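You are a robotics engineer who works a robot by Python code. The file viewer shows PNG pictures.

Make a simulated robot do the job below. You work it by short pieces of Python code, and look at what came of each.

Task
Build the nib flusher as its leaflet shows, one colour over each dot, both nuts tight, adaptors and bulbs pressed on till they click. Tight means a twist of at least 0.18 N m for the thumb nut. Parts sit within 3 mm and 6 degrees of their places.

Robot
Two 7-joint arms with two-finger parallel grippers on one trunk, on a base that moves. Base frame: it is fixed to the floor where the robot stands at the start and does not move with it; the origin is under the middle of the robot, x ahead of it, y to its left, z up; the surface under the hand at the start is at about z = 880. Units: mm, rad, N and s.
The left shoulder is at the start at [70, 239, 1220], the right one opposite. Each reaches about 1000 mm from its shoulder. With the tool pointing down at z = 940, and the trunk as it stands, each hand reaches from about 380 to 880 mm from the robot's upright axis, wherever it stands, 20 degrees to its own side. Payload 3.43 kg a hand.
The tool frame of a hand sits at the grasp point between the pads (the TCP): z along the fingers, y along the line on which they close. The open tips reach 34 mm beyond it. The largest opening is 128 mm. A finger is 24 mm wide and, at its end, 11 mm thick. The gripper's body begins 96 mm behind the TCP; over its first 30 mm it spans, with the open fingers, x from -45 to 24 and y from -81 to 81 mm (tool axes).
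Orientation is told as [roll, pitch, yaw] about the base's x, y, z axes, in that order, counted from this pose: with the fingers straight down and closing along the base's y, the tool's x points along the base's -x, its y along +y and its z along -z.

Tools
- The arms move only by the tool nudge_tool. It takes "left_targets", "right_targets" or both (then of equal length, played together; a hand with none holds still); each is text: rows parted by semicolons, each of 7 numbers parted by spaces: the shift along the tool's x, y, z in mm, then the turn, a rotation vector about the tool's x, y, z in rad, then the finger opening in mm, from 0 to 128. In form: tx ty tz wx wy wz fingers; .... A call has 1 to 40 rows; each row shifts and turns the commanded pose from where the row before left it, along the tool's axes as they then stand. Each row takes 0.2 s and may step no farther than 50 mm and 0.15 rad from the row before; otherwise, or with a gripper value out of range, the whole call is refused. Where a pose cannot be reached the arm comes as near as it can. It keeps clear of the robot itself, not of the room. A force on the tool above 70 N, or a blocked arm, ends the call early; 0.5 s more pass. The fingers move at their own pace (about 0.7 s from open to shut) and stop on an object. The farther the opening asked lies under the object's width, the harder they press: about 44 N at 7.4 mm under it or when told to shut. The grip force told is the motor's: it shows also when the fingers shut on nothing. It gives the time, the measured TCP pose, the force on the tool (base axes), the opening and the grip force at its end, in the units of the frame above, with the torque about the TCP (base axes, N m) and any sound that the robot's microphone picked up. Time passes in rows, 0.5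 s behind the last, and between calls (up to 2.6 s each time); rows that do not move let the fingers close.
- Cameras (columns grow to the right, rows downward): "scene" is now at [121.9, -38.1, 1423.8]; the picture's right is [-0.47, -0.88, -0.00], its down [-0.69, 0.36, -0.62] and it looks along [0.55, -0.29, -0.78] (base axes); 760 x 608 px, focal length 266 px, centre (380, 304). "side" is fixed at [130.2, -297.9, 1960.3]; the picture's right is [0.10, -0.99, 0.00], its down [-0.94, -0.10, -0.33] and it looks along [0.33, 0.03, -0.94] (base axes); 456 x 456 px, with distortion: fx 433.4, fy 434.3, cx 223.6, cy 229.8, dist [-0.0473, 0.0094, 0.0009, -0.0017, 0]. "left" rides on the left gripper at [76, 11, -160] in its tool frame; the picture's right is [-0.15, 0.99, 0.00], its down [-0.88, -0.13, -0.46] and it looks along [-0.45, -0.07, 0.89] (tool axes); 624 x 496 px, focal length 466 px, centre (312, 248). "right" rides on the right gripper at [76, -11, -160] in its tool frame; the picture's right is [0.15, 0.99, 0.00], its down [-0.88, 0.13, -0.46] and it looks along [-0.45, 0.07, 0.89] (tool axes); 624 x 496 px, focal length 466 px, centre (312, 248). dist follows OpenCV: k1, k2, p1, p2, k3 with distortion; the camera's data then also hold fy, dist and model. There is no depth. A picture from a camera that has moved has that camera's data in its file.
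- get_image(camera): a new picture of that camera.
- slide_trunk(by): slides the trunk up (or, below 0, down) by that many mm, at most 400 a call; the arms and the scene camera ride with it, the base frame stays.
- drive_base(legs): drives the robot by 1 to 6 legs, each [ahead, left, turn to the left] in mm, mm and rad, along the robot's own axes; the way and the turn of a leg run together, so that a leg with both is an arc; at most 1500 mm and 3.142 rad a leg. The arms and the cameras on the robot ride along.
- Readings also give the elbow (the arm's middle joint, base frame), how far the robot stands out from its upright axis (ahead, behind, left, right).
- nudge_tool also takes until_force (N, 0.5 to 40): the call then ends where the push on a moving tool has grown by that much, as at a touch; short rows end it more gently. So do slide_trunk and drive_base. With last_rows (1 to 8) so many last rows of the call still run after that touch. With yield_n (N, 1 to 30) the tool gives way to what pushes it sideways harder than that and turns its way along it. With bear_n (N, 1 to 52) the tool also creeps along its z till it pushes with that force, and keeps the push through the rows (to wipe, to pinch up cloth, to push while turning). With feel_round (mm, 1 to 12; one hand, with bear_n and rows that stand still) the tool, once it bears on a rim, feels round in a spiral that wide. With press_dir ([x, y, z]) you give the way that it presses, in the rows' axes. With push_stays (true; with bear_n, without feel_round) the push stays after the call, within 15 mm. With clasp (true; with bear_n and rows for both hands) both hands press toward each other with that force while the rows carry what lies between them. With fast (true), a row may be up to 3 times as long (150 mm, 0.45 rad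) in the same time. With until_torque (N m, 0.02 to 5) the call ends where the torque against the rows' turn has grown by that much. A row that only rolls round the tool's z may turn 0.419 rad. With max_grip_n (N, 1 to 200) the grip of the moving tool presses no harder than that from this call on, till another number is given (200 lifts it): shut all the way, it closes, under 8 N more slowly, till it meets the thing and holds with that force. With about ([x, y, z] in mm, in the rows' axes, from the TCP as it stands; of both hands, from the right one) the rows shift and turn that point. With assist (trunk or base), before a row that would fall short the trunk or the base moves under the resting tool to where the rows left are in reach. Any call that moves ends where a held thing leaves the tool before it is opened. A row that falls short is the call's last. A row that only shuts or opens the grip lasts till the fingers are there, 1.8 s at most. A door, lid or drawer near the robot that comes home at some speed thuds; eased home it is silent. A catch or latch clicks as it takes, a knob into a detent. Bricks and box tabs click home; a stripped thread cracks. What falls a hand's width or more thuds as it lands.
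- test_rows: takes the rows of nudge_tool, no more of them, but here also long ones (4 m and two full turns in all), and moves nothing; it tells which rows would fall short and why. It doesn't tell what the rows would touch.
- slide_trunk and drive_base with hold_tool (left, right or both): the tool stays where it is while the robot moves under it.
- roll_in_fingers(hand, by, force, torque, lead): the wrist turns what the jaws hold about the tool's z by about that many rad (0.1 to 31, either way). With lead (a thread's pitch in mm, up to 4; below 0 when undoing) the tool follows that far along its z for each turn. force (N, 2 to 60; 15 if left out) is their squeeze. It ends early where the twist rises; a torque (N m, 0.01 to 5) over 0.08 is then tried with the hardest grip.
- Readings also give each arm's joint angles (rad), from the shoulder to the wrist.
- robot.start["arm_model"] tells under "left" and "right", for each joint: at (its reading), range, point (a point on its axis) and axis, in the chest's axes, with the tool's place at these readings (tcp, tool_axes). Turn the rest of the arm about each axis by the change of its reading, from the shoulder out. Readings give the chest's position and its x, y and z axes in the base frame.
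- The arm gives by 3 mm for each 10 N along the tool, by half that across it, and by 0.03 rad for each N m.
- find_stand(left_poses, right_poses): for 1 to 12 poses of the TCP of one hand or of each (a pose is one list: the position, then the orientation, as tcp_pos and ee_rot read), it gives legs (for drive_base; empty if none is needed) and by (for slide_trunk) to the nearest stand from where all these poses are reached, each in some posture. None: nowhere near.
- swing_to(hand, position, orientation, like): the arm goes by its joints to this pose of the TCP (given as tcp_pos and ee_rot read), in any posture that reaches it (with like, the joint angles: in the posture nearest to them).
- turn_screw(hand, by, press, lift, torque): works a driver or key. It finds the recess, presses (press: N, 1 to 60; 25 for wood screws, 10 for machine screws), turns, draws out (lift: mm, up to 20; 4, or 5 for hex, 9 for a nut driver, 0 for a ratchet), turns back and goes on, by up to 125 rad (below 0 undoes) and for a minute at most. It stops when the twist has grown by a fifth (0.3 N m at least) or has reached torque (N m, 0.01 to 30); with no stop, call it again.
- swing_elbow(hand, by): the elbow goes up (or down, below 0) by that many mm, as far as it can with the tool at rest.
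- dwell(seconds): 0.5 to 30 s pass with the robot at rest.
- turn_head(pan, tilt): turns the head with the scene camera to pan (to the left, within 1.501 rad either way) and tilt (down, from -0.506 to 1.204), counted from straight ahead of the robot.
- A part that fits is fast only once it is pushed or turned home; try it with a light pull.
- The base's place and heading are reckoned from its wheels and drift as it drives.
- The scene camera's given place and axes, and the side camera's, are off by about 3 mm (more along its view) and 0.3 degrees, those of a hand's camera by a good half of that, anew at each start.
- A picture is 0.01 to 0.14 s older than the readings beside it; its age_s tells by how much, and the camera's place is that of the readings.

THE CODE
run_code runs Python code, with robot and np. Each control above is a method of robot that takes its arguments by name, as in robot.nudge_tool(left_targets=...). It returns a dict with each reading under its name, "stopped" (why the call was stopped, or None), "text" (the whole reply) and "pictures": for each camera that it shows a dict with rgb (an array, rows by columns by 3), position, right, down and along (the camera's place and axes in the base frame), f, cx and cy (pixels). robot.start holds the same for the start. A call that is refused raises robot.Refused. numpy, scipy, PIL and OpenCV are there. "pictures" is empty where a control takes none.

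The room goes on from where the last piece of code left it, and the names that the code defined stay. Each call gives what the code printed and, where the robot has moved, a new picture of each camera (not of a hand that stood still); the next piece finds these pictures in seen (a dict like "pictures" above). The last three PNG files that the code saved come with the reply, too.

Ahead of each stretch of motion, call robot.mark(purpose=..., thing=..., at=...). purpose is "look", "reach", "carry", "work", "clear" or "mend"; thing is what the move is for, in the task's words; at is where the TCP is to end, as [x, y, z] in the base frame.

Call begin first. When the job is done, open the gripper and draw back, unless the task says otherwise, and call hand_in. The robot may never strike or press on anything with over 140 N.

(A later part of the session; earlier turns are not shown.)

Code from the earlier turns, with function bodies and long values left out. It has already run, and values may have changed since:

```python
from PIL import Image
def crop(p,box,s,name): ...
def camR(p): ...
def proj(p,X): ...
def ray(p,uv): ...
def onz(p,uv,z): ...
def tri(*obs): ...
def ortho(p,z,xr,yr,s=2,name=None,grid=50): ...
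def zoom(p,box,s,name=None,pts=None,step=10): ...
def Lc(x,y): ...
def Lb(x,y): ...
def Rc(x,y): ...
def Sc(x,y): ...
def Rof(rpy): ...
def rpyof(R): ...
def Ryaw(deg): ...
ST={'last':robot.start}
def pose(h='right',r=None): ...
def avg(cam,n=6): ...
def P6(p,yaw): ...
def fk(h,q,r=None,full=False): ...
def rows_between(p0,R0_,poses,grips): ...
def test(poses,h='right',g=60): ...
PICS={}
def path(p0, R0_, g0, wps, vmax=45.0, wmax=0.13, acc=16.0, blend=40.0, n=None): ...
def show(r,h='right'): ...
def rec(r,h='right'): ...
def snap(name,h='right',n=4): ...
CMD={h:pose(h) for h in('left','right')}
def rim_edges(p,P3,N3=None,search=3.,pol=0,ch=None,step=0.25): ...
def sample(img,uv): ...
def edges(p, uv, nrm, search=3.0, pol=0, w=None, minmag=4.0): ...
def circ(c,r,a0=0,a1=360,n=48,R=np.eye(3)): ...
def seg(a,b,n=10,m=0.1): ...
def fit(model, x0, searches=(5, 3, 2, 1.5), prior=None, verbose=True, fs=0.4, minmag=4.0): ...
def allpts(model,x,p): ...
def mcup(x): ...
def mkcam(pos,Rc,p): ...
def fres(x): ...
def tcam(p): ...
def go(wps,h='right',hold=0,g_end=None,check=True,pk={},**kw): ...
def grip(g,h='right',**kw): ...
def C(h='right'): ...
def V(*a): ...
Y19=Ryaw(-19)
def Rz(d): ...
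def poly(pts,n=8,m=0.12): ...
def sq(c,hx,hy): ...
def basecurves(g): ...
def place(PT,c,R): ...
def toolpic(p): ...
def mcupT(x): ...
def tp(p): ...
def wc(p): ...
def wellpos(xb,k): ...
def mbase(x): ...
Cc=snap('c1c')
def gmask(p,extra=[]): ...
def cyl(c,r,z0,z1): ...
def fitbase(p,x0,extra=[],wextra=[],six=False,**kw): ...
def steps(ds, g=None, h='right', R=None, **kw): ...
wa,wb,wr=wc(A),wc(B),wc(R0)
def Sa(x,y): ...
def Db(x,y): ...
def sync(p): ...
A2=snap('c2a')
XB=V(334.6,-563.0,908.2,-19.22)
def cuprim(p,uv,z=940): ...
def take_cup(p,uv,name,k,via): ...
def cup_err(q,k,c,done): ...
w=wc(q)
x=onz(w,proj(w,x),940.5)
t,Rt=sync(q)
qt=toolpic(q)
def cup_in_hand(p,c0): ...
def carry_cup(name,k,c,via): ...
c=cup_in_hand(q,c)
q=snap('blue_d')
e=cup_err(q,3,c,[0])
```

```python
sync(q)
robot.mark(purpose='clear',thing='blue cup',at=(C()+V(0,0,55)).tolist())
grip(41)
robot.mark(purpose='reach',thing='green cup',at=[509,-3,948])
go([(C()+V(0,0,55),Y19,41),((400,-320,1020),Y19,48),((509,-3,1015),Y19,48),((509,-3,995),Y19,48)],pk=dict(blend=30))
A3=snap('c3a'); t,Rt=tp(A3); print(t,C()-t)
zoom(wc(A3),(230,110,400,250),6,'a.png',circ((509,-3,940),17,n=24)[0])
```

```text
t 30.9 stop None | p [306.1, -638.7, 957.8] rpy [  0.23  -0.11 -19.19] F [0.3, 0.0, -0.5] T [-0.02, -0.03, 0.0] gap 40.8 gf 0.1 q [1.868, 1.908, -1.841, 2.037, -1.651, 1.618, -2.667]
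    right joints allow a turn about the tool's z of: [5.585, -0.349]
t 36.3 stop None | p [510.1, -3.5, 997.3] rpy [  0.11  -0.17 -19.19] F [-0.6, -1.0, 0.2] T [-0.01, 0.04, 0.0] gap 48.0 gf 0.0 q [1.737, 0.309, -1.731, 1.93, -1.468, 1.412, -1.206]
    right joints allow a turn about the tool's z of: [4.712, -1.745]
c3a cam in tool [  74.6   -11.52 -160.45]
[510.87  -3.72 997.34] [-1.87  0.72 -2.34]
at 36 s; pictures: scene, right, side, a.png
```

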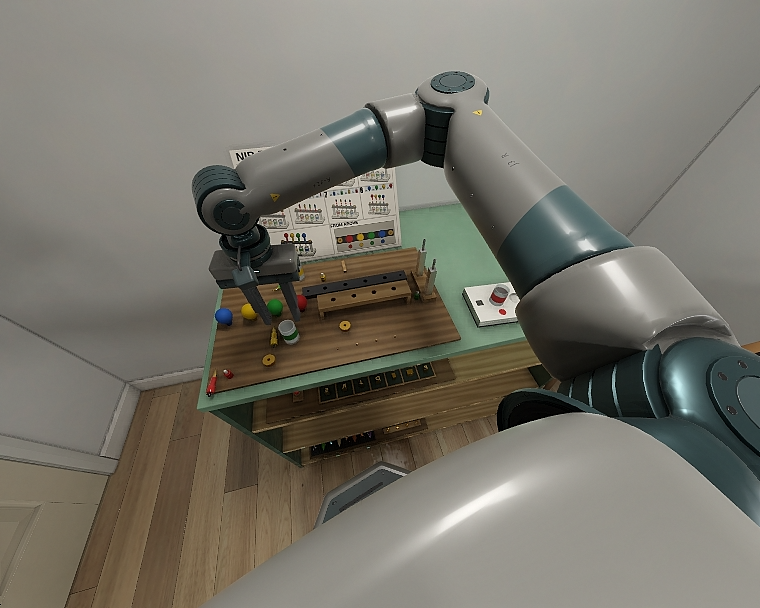

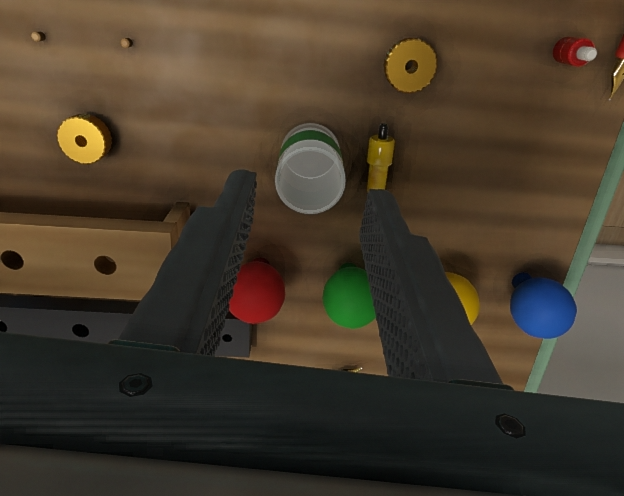

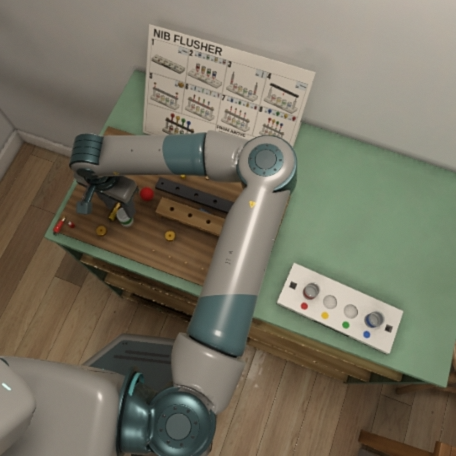

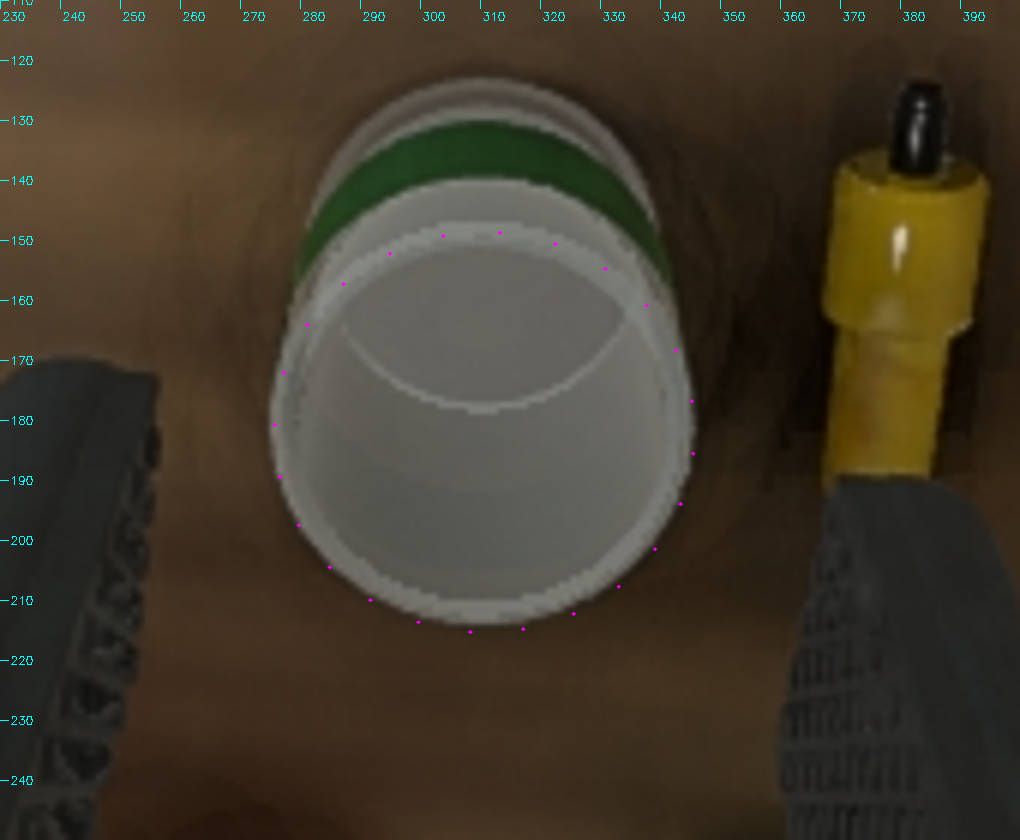

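```python
def pick_cup(p,uv,name):
    x=cuprim(p,uv); t,Rt=sync(p); tg=V(x[0],x[1],x[2]+9)
    robot.mark(purpose='reach',thing=name,at=tg.tolist())
    go([(V(tg[0],tg[1],975),Y19,48),(tg,Y19,48)],g_end=0,max_grip_n=28)
    q=snap(name+'b'); t,Rt=sync(q)
    if not 31<ST['last']['right_finger_gap']<35: raise RuntimeError('grip')
    c0=(x-t)@Rt; c0[1]=0
    return q,cup_in_hand(q,c0)
q,c=pick_cup(A3,(310.3,180.4),'green cup')
q=carry_cup('green cup',2,c,[(400,-320,1028)])
c=cup_in_hand(q,c); e=cup_err(q,2,c,[0,3])
zoom(ST['fitpts'][0],(130,60,500,300),3,'a.png',np.r_[ST['fitpts'][1],circ(tp(q)[0]+tp(q)[1]@c,17)[0]],step=20)
```

```text
fit [507.86  -3.   941.  ] n 46 mad 0.121 sd [0.08 0.03 0.21]
t 38.7 stop None | p [506.7, -4.5, 948.0] rpy [  0.23  -0.11 -19.19] F [-0.1, -0.7, -0.1] T [0.02, 0.03, 0.0] gap 31.6 gf 24.8 q [1.669, 0.304, -1.789, 1.941, -1.559, 1.358, -1.182]
    right joints allow a turn about the tool's z of: [4.189, -1.745]
green cupb cam in tool [  75.78  -10.39 -160.89]
cup in hand (np.int64(56), array([ 0.07, -0.08,  7.21]))
t 44.1 stop None | p [324.5, -588.0, 974.9] rpy [  0.23  -0.11 -19.08] F [1.5, -0.6, -0.2] T [0.0, -0.03, -0.03] gap 31.6 gf 24.8 q [1.895, 1.843, -1.848, 2.147, -1.623, 1.642, -2.494]
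    right joints allow a turn about the tool's z of: [5.411, -0.524]
green cupc cam in tool [  76.08  -10.97 -159.5 ]
cup in hand (np.int64(49), array([-0.21, -0.08,  7.56]))
fit [ 335.24 -561.93  907.3   -19.28] n 150 mad 0.172 sd [0.03 0.02 0.04 0.01]
well-cup [ 1.86 -0.54 -9.17] cmd-true [ 1.64 -1.5   0.39]
at 44 s; pictures: scene, right, side, a.png
```

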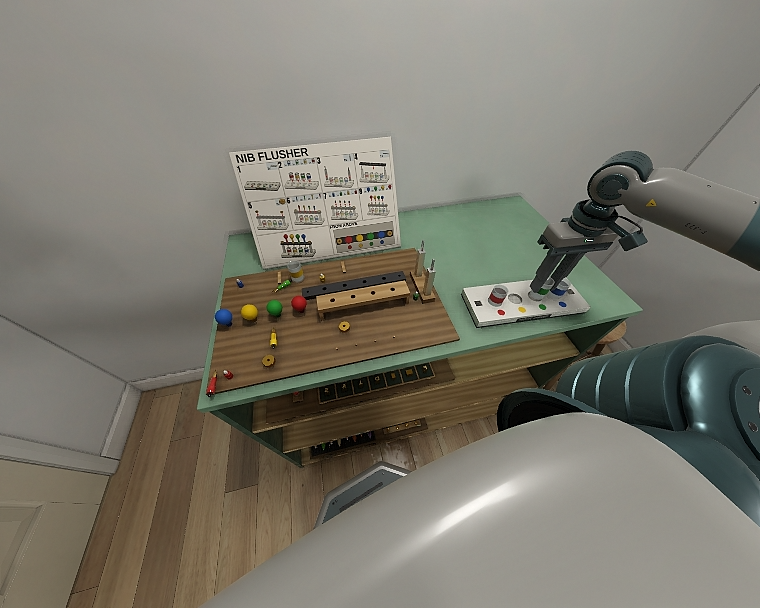

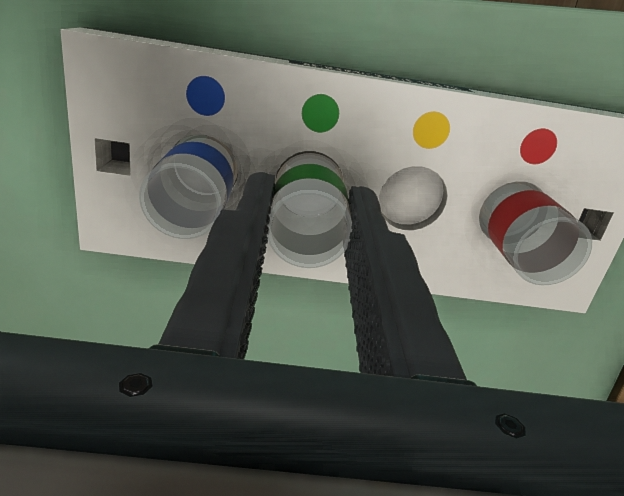

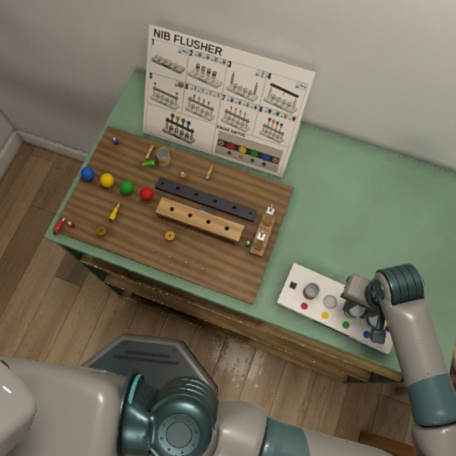

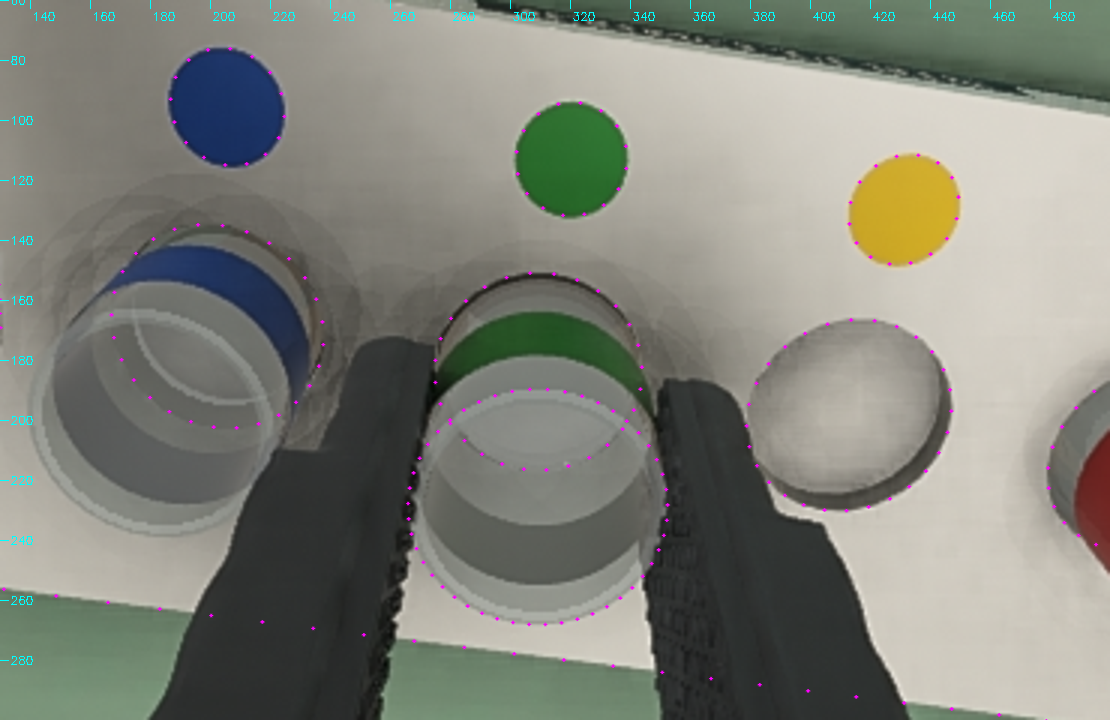

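```python
r=steps([(e[0],e[1],-3)]+[(0,0,-3.2)]*7,until_force=6)
q=snap('green_d'); e=cup_err(q,2,c,[0,3])
```

```text
t 46.0 stop stopped in row 7 (right hand): the force on the tool changed by as much as was asked; the commanded pose now lies on the row's line, as far along as the tool got | p [327.7, -588.4, 959.3] rpy [  0.23   0.   -19.25] F [-0.1, -0.5, -0.1] T [-0.03, 0.02, 0.05] gap 31.6 gf 24.5 q [1.864, 1.834, -1.871, 2.136, -1.642, 1.593, -2.494]
    right joints allow a turn about the tool's z of: [5.411, -0.349] | stopped in row 7 (right hand): the force on the tool changed by as much as was asked; the commanded pose now lies on the row's line, as far along as the tool got
green_d cam in tool [  75.97  -12.02 -160.65]
fit [ 335.09 -563.04  908.11  -19.25] n 140 mad 0.245 sd [0.04 0.04 0.07 0.02]
well-cup [-0.92 -0.04  6.15] cmd-true [ 0.72  0.09 -0.21]
at 46 s; pictures: scene, right, side
```

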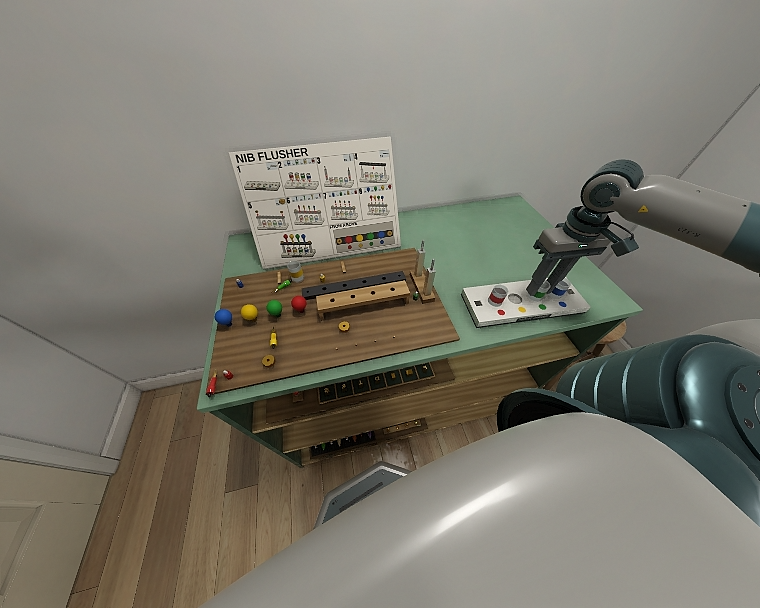

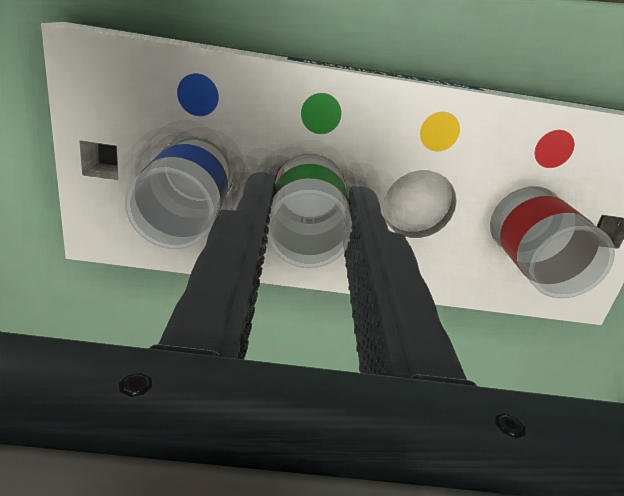

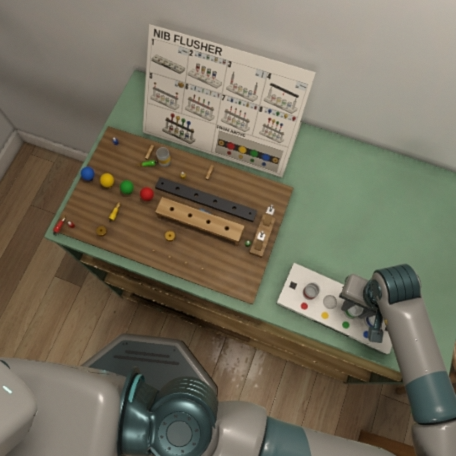

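```python
sync(q)
robot.mark(purpose='clear',thing='green cup',at=(C()+V(0,0,55)).tolist())
grip(40)
robot.mark(purpose='reach',thing='yellow cup',at=[693,-76,949])
go([(C()+V(0,0,58),Y19,40),((395,-300,1020),Y19,48),((693,-76,1015),Y19,48),((693,-76,995),Y19,48)],pk=dict(blend=40))
A4=snap('c4a'); t,Rt=tp(A4); print(t,C()-t)
zoom(wc(A4),(230,110,400,250),6,'a.png',circ((693,-76,940),17,n=24)[0])
```

```text
t 46.6 stop None | p [326.8, -589.4, 958.7] rpy [  0.23   0.   -19.25] F [0.1, -0.1, -0.1] T [-0.03, 0.04, 0.02] gap 39.8 gf 0.0 q [1.862, 1.836, -1.873, 2.136, -1.644, 1.59, -2.496]
    right joints allow a turn about the tool's z of: [5.411, -0.349]
t 51.8 stop None | p [694.0, -76.6, 1000.2] rpy [  0.17   0.   -19.14] F [0.3, 0.7, 0.6] T [0.0, 0.04, 0.0] gap 47.7 gf 0.2 q [1.686, 0.325, -1.738, 1.354, -1.438, 1.463, -1.794]
    right joints allow a turn about the tool's z of: [4.887, -1.222]
c4a cam in tool [  76.41  -12.07 -158.74]
[693.16 -76.85 998.66] [-0.16  0.85 -3.66]
at 52 s; pictures: scene, right, side, a.png
```

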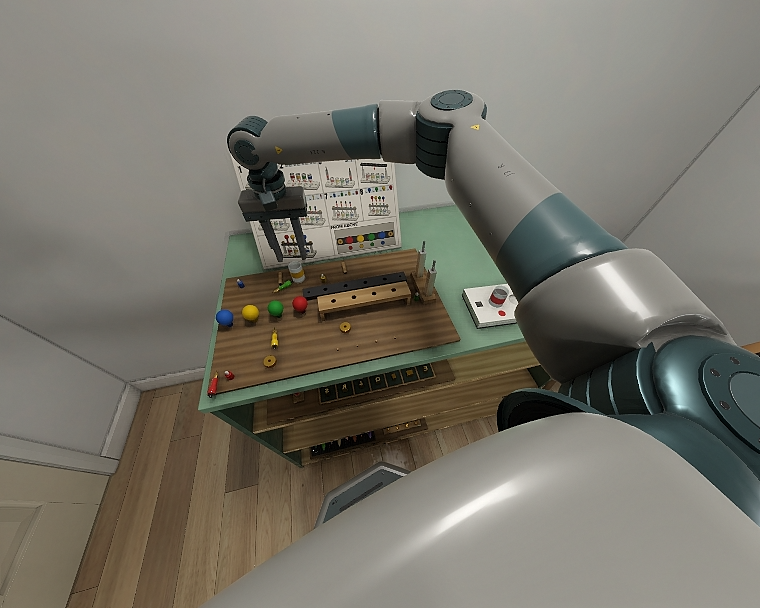

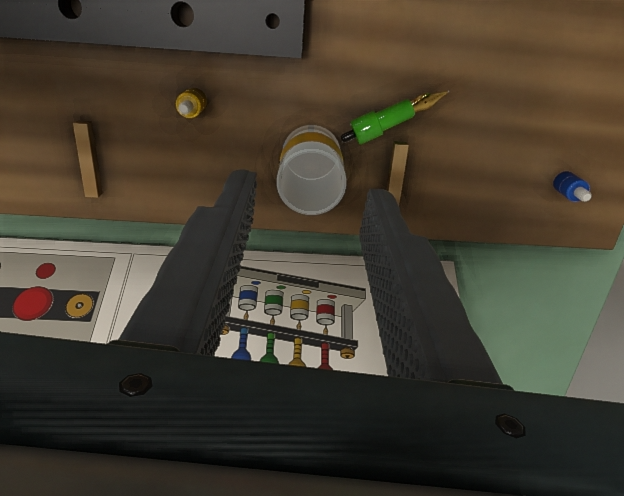

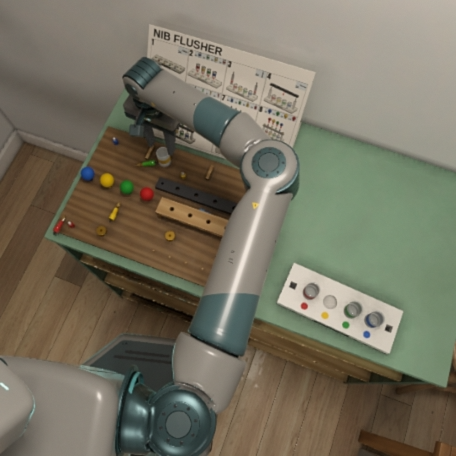

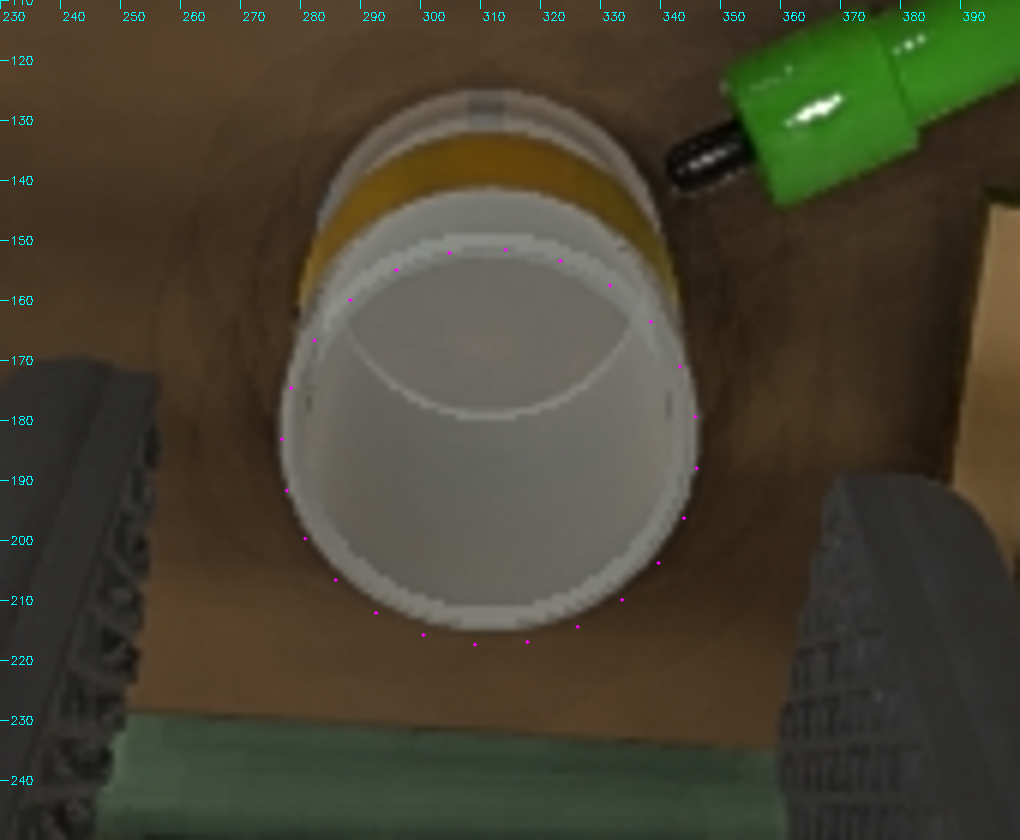

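```python
Image.fromarray(zoom(A4,(210,255,380,385),7,step=0)).rotate(180).save('b.png')
q,c=pick_cup(A4,(311.5,182),'yellow cup')
Image.fromarray(zoom(q,(0,230,624,420),2.5,step=0)).rotate(180).save('c.png')
q=carry_cup('yellow cup',1,c,[(390,-300,1028)])
c=cup_in_hand(q,c); e=cup_err(q,1,c,[0,2,3])
```

```text
fit [691.44 -75.79 940.69] n 45 mad 0.141 sd [0.09 0.03 0.25]
t 54.0 stop None | p [692.3, -74.1, 948.1] rpy [  0.17  -0.11 -19.25] F [-0.2, 0.0, -0.9] T [-0.02, -0.02, 0.03] gap 33.0 gf 25.6 q [1.627, 0.321, -1.78, 1.36, -1.482, 1.389, -1.78]
    right joints allow a turn about the tool's z of: [5.061, -1.222]
yellow cupb cam in tool [  76.66  -12.64 -159.39]
cup in hand (np.int64(54), array([-0.5 , -0.07,  5.85]))
t 58.6 stop None | p [341.9, -540.5, 972.5] rpy [  0.23   0.   -19.25] F [-0.3, 0.1, 2.1] T [-0.05, 0.07, 0.03] gap 32.9 gf 24.5 q [1.848, 1.758, -1.845, 2.229, -1.609, 1.597, -2.33]
    right joints allow a turn about the tool's z of: [5.236, -0.524]
yellow cupc cam in tool [  76.49  -11.13 -162.15]
cup in hand (np.int64(18), array([ 2.67, -0.82,  0.73]))
fit [ 335.14 -562.69  908.76  -19.15] n 120 mad 0.215 sd [0.04 0.03 0.08 0.02]
well-cup [  5.43   2.26 -14.87] cmd-true [ 1.74  2.34 -1.32]
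at 59 s; pictures: scene, right, side, b.png, c.png
```

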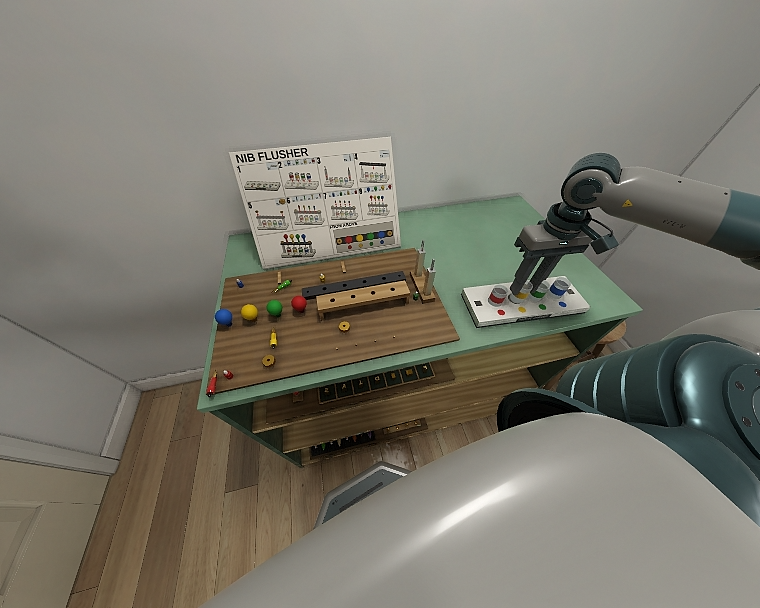

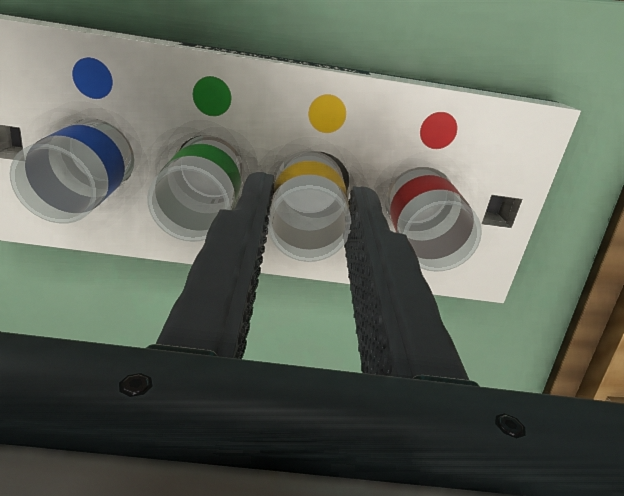

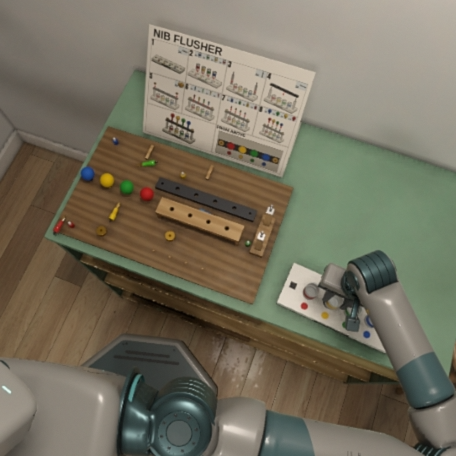

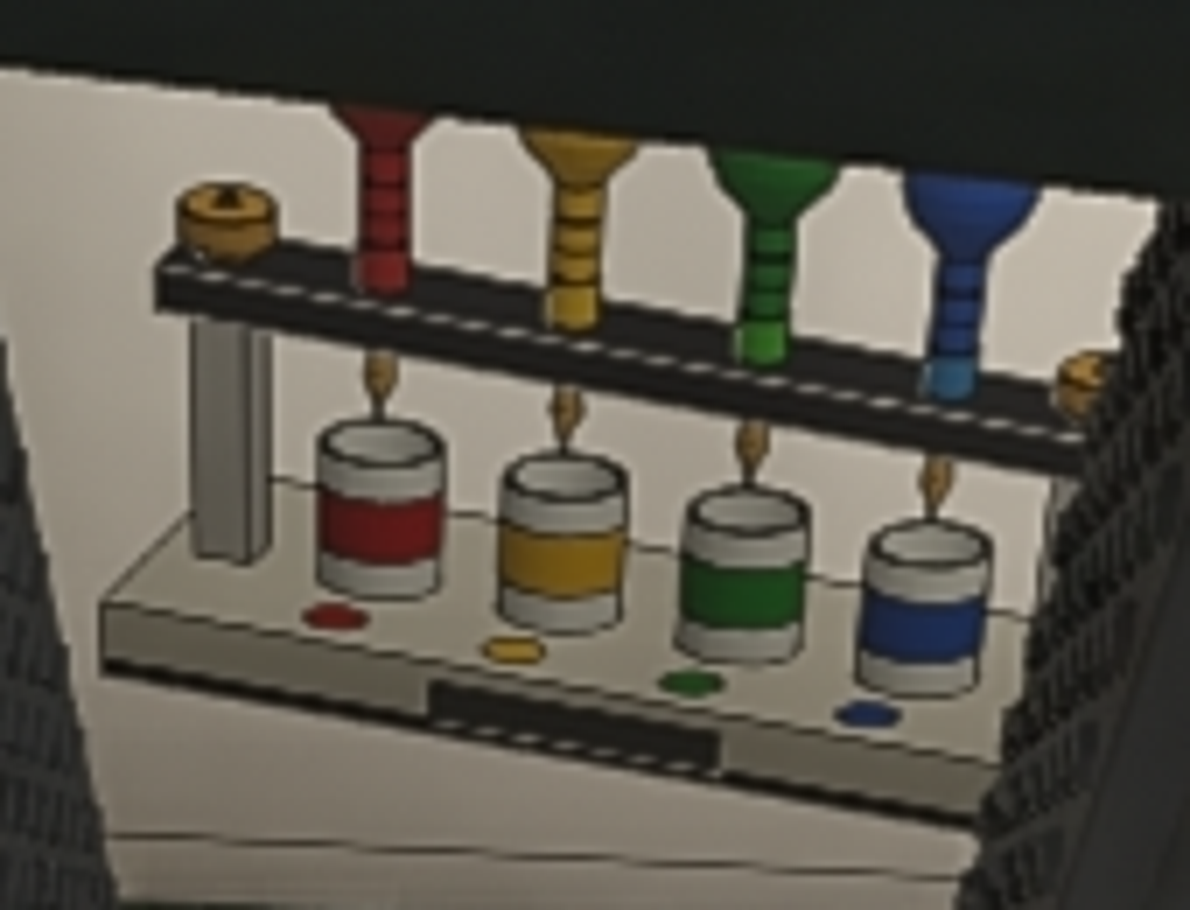

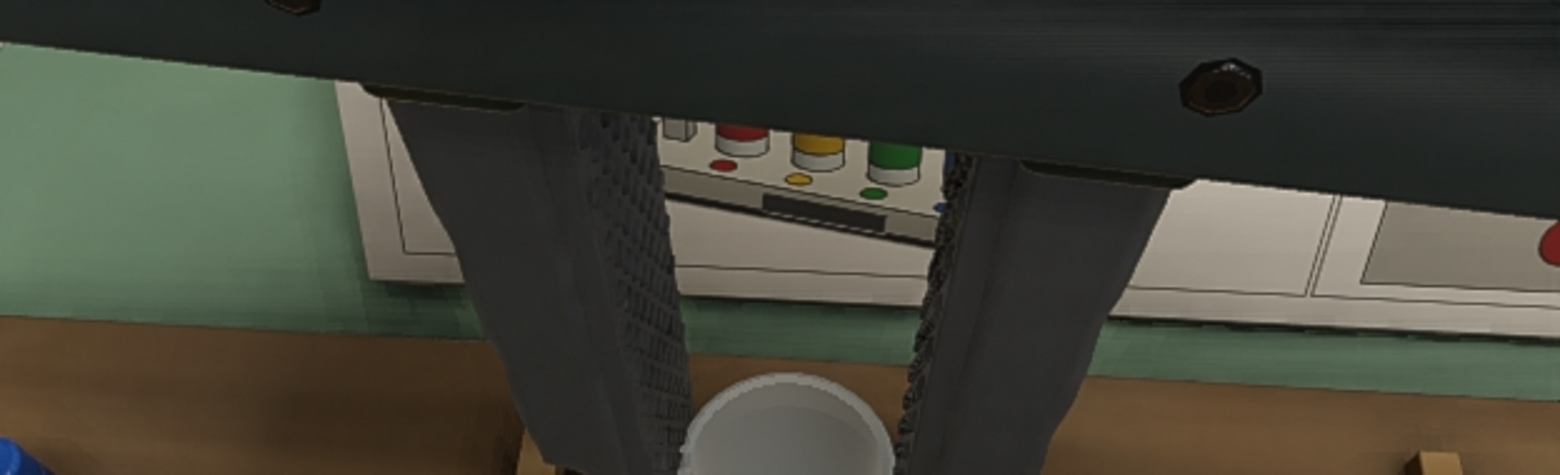

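```python
im=np.hstack([zoom(p,(240,135,390,285),5,step=10) for p in (PICS['yellow cupb'],q)]); Image.fromarray(im).save('a.png')
qt=toolpic(q)
c=cup_in_hand(q,onz(qt,(310,222),13)); e=cup_err(q,1,c,[0,2,3])
```

```text
cup in hand (np.int64(49), array([-0.51, -0.07, 13.4 ]))
fit [ 335.14 -562.69  908.76  -19.15] n 120 mad 0.215 sd [0.04 0.03 0.08 0.02]
well-cup [ 2.16  2.57 -2.21] cmd-true [ 1.74  2.34 -1.32]
at 59 s; pictures: a.png
```

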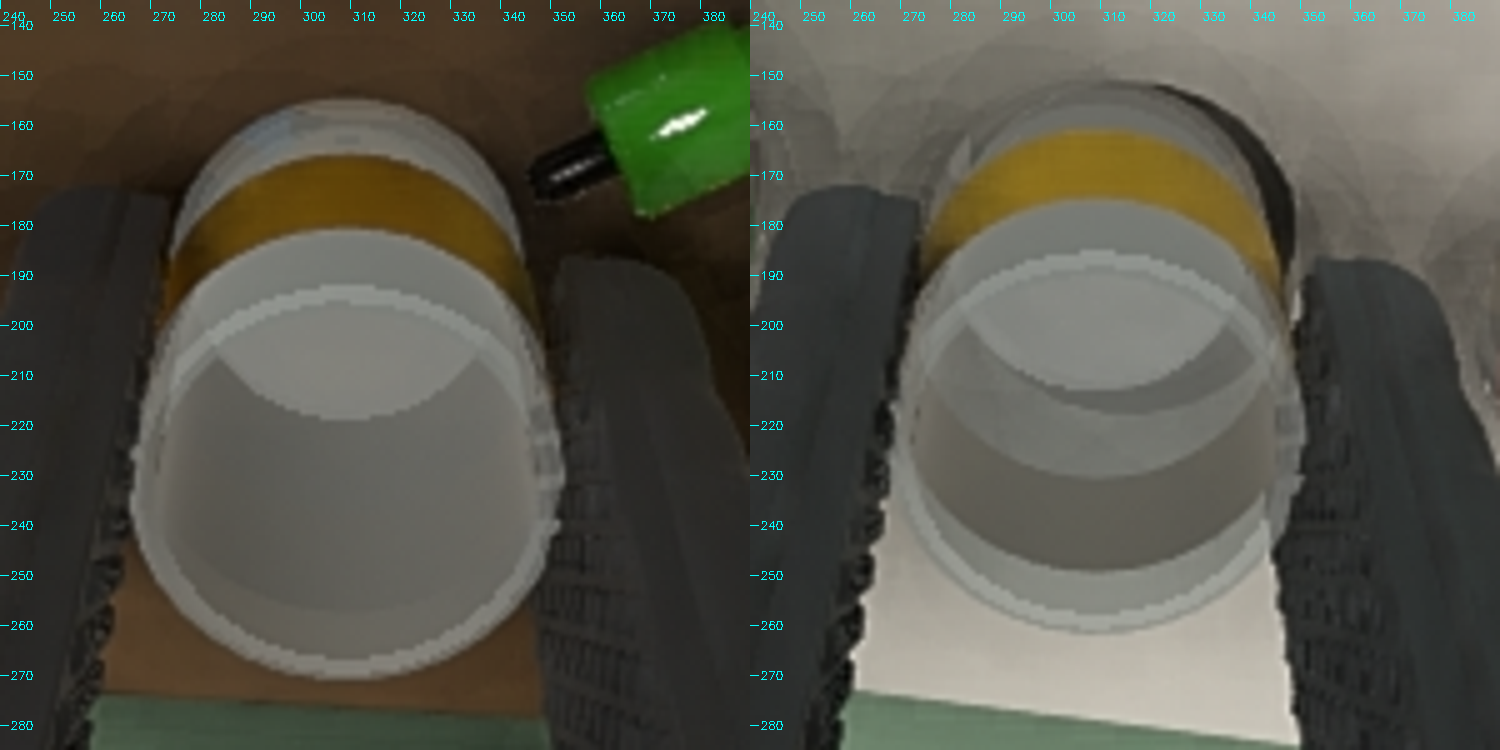

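```python
r=steps([(e[0]*0.4,e[1]*0.4,1.5),(e[0]*0.5,e[1]*0.5,0)]+[(0,0,-3)]*6,until_force=6)
q=snap('yellow_d'); c=cup_in_hand(q,c); e=cup_err(q,1,c,[0,2,3])
```

```text
t 60.6 stop stopped in row 8 (right hand): the force on the tool changed by as much as was asked; the commanded pose now lies on the row's line, as far along as the tool got | p [345.4, -536.1, 965.7] rpy [  0.23   0.11 -19.25] F [-1.1, -1.2, 0.5] T [-0.04, 0.06, 0.02] gap 32.9 gf 24.7 q [1.826, 1.745, -1.852, 2.231, -1.621, 1.571, -2.316]
    right joints allow a turn about the tool's z of: [5.236, -0.698] | stopped in row 8 (right hand): the force on the tool changed by as much as was asked; the commanded pose now lies on the row's line, as far along as the tool got
yellow_d cam in tool [  76.73  -12.28 -159.8 ]
cup in hand (np.int64(47), array([-0.65, -0.02, 13.64]))
fit [ 334.99 -562.03  907.77  -19.28] n 116 mad 0.211 sd [0.05 0.03 0.08 0.02]
well-cup [-0.91 -0.63  6.2 ] cmd-true [ 1.16 -0.13  0.49]
at 61 s; pictures: scene, right, side
```

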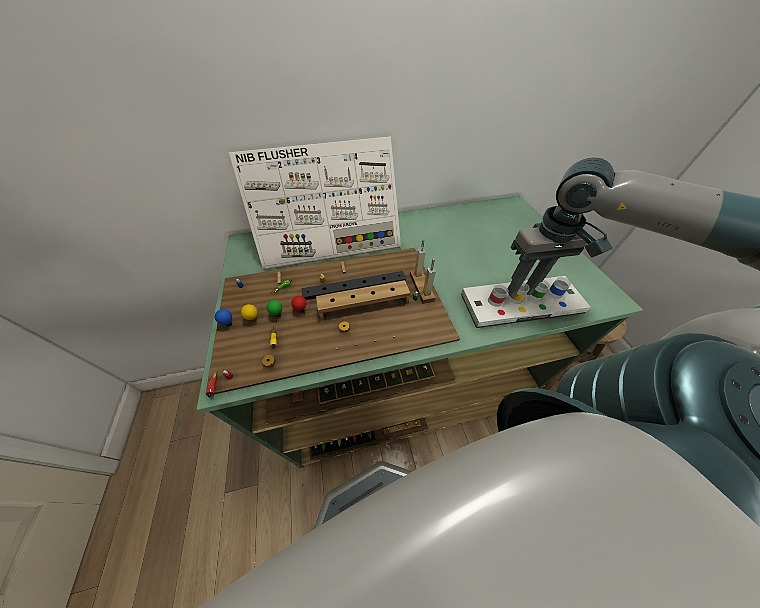

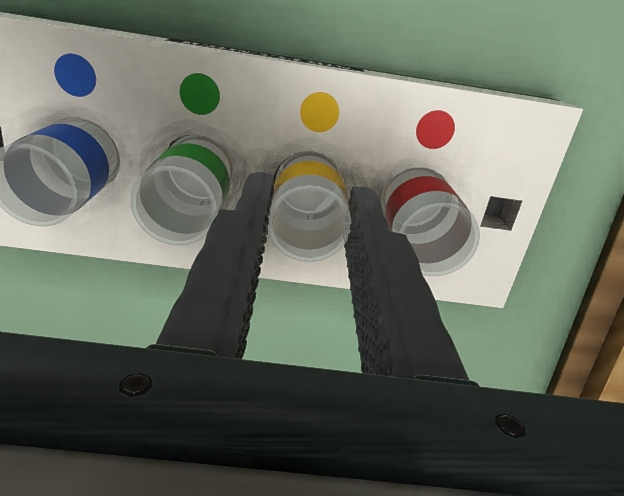

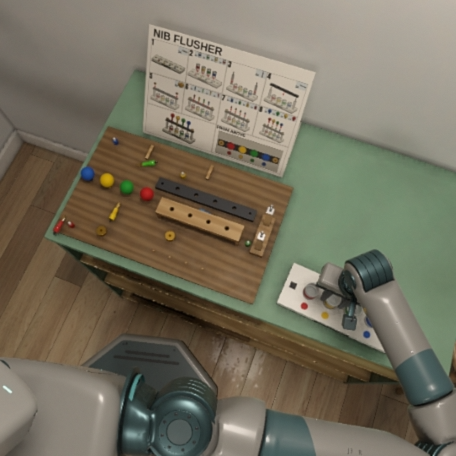

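```python
w2=wc(A2)
zoom(w2,(0,190,170,350),6,'a.png'); zoom(wr,(315,170,405,320),7,'b.png')
zoom(wc(Cc),(490,250,624,410),6,'c.png')
```

```text
at 61 s; pictures: a.png, b.png, c.png
```

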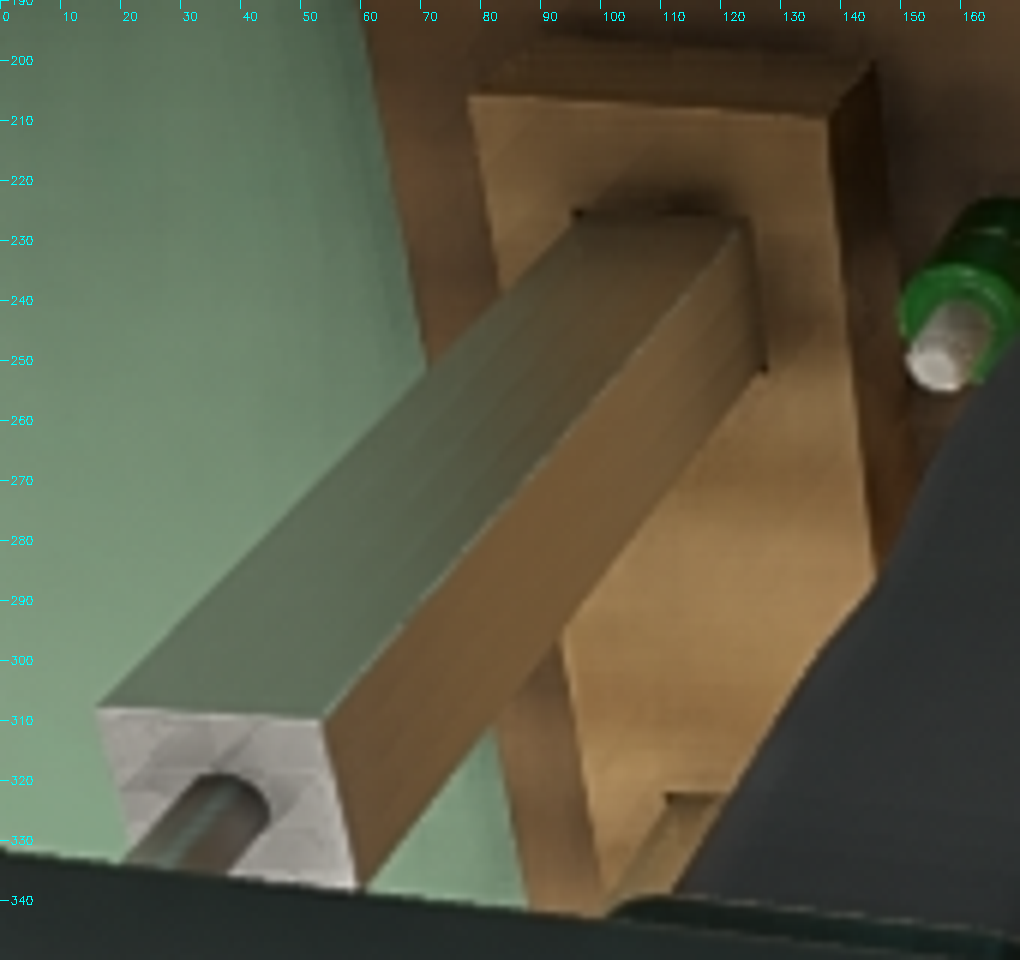

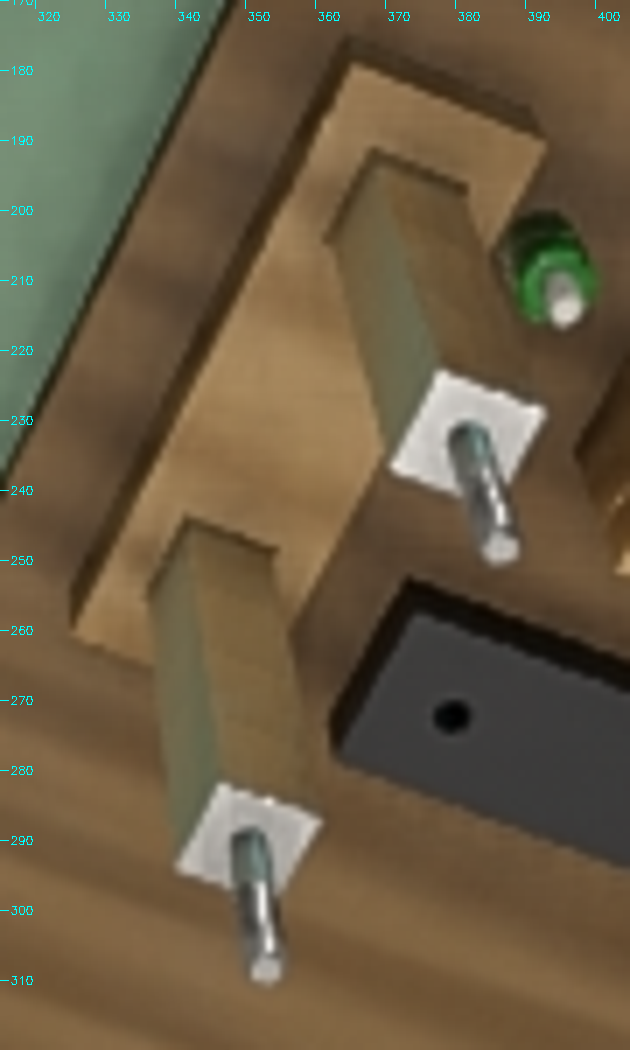

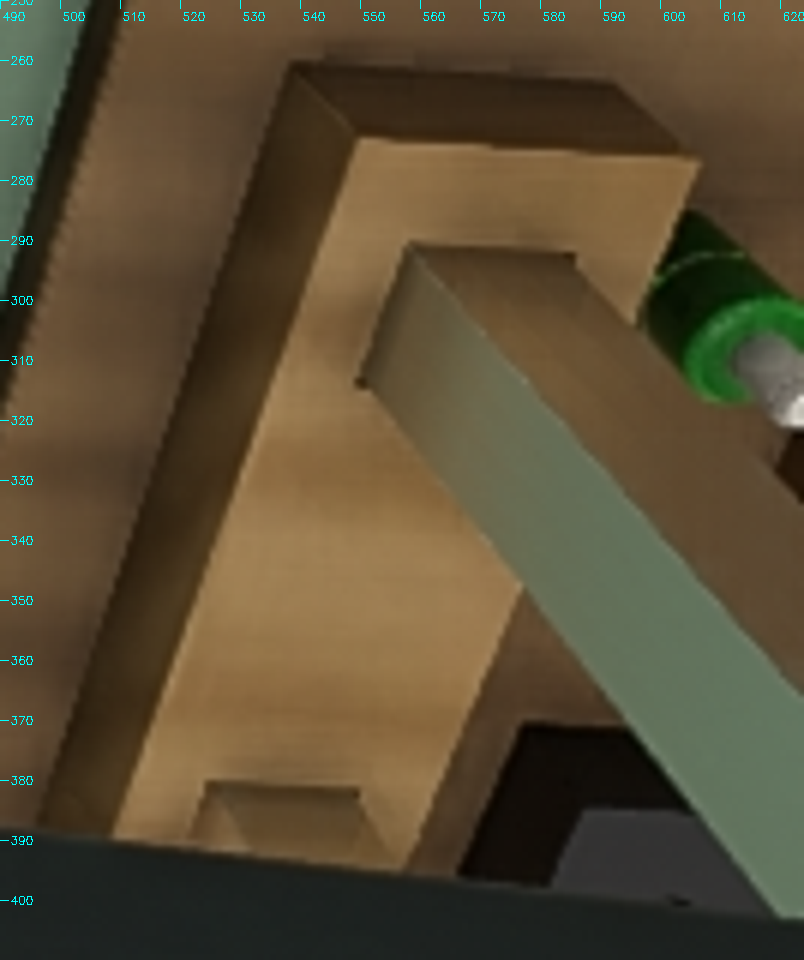

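```python
w3=wc(Cc)
a=tri((w2,(16,307.7)),(wr,(377.7,222.4))); b=tri((w2,(54,310)),(wr,(393,228.3))); print(a,b)
print('holder top',tri((w2,(78,205.7)),(w3,(549.5,272.7)),(wr,(365.2,178.7))),tri((w2,(137.7,209.7)),(w3,(606.8,276.3)),(wr,(393,190))))
print('holder bottom',tri((w3,(538.3,260)),(wr,(364.3,174.8))),tri((w2,(145.8,200)),(w3,(592,263.5))))
zt=(a[0][2]+b[0][2])/2
c1=[onz(wr,u,zt) for u in [(377.7,222.4),(393,228.3),(370.5,236.7)]]; c2=[onz(wr,u,zt) for u in [(346.3,281.7),(361.2,287.2),(340,294)]]
for cs in (c1,c2):
    cen=(cs[1]+cs[2])/2; print(cen,np.linalg.norm(cs[1]-cs[0]),np.linalg.norm(cs[2]-cs[0]),np.degrees(np.arctan2(*(cs[2]-cs[0])[1::-1])))
for z in (1018,1021,1024): print(onz(wr,(386.5,248.2),z),onz(wr,(353,308.5),z))
print('green adaptor',tri((w2,(155.7,251.5)),(wr,(395.5,214.2)),(wa,(278,309.6))))
```

```text
(array([ 457.86, -357.94,  986.68]), [[0.1, 0.3], [0.0, -0.1]]) (array([ 461.8 , -342.31,  986.77]), [[0.0, 0.1], [0.0, -0.0]])
holder top (array([ 443.33, -363.28,  903.34]), [[-0.3, 0.6], [-1.1, -0.0], [0.7, -0.2]]) (array([ 451.79, -330.35,  903.34]), [[-0.4, 0.4], [-1.3, -0.0], [0.8, -0.0]])
holder bottom (array([ 443.77, -362.94,  887.98]), [[-0.6, 0.6], [0.4, -0.2]]) (array([ 451.6 , -330.19,  888.15]), [[-0.0, 0.2], [0.0, -0.2]])
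[ 467.73 -351.97  986.72] 16.11822872803729 16.073665529827686 -13.359098802154579
[ 536.11 -369.49  986.72] 16.628065363435333 15.773403195090964 -13.801809958419499
[ 468.55 -351.72 1018.  ] [ 536.56 -369.43 1018.  ]
[ 467.11 -352.48 1021.  ] [ 534.58 -370.05 1021.  ]
[ 465.68 -353.24 1024.  ] [ 532.59 -370.66 1024.  ]
green adaptor (array([ 475.66, -324.59,  913.55]), [[-0.5, 1.1], [0.0, -0.1], [0.4, -0.9]])
at 61 s; pictures: none, as the robot has not moved
```

```python
sync(q); Y14=Ryaw(-14)
robot.mark(purpose='clear',thing='yellow cup',at=(C()+V(0,0,55)).tolist())
grip(40)
robot.mark(purpose='reach',thing='post',at=[467.7,-352,990])
go([(C()+V(0,0,60),Y19,40),((462,-358,1075),Y14,34),((467.7,-352,1030),Y14,34)],pk=dict(blend=30))
q=snap('p1a'); t,Rt=tp(q); print(t,C()-t,np.degrees(rpyof(Rt)))
zoom(wc(q),(240,110,390,290),6,'a.png',sq((467.7,-352,986.7),0,0)[:1]+[V(467.7,-352,986.7)+Rz(-14)@v for v in sq((0,0,0),8,8)]+[(467.7,-352,1019)])
```

```text
t 62.2 stop None | p [345.1, -535.0, 964.3] rpy [  0.11  -0.46 -19.25] F [-0.1, -0.1, -0.6] T [-0.05, 0.0, 0.03] gap 39.7 gf 0.1 q [1.822, 1.745, -1.852, 2.239, -1.632, 1.564, -2.307]
    right joints allow a turn about the tool's z of: [5.236, -0.698]
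t 64.6 stop None | p [469.6, -352.4, 1030.8] rpy [  0.29  -0.11 -14.15] F [-0.2, 0.1, 0.6] T [0.0, 0.01, -0.02] gap 33.7 gf 0.0 q [1.833, 1.175, -1.756, 2.199, -1.457, 1.552, -1.88]
    right joints allow a turn about the tool's z of: [4.887, -1.047]
p1a cam in tool [  76.85  -11.33 -160.61]
[ 468.24 -351.55 1030.98] [-0.54 -0.45 -0.98] [  0.26  -0.02 -14.07]
at 65 s; pictures: scene, right, side, a.png
```

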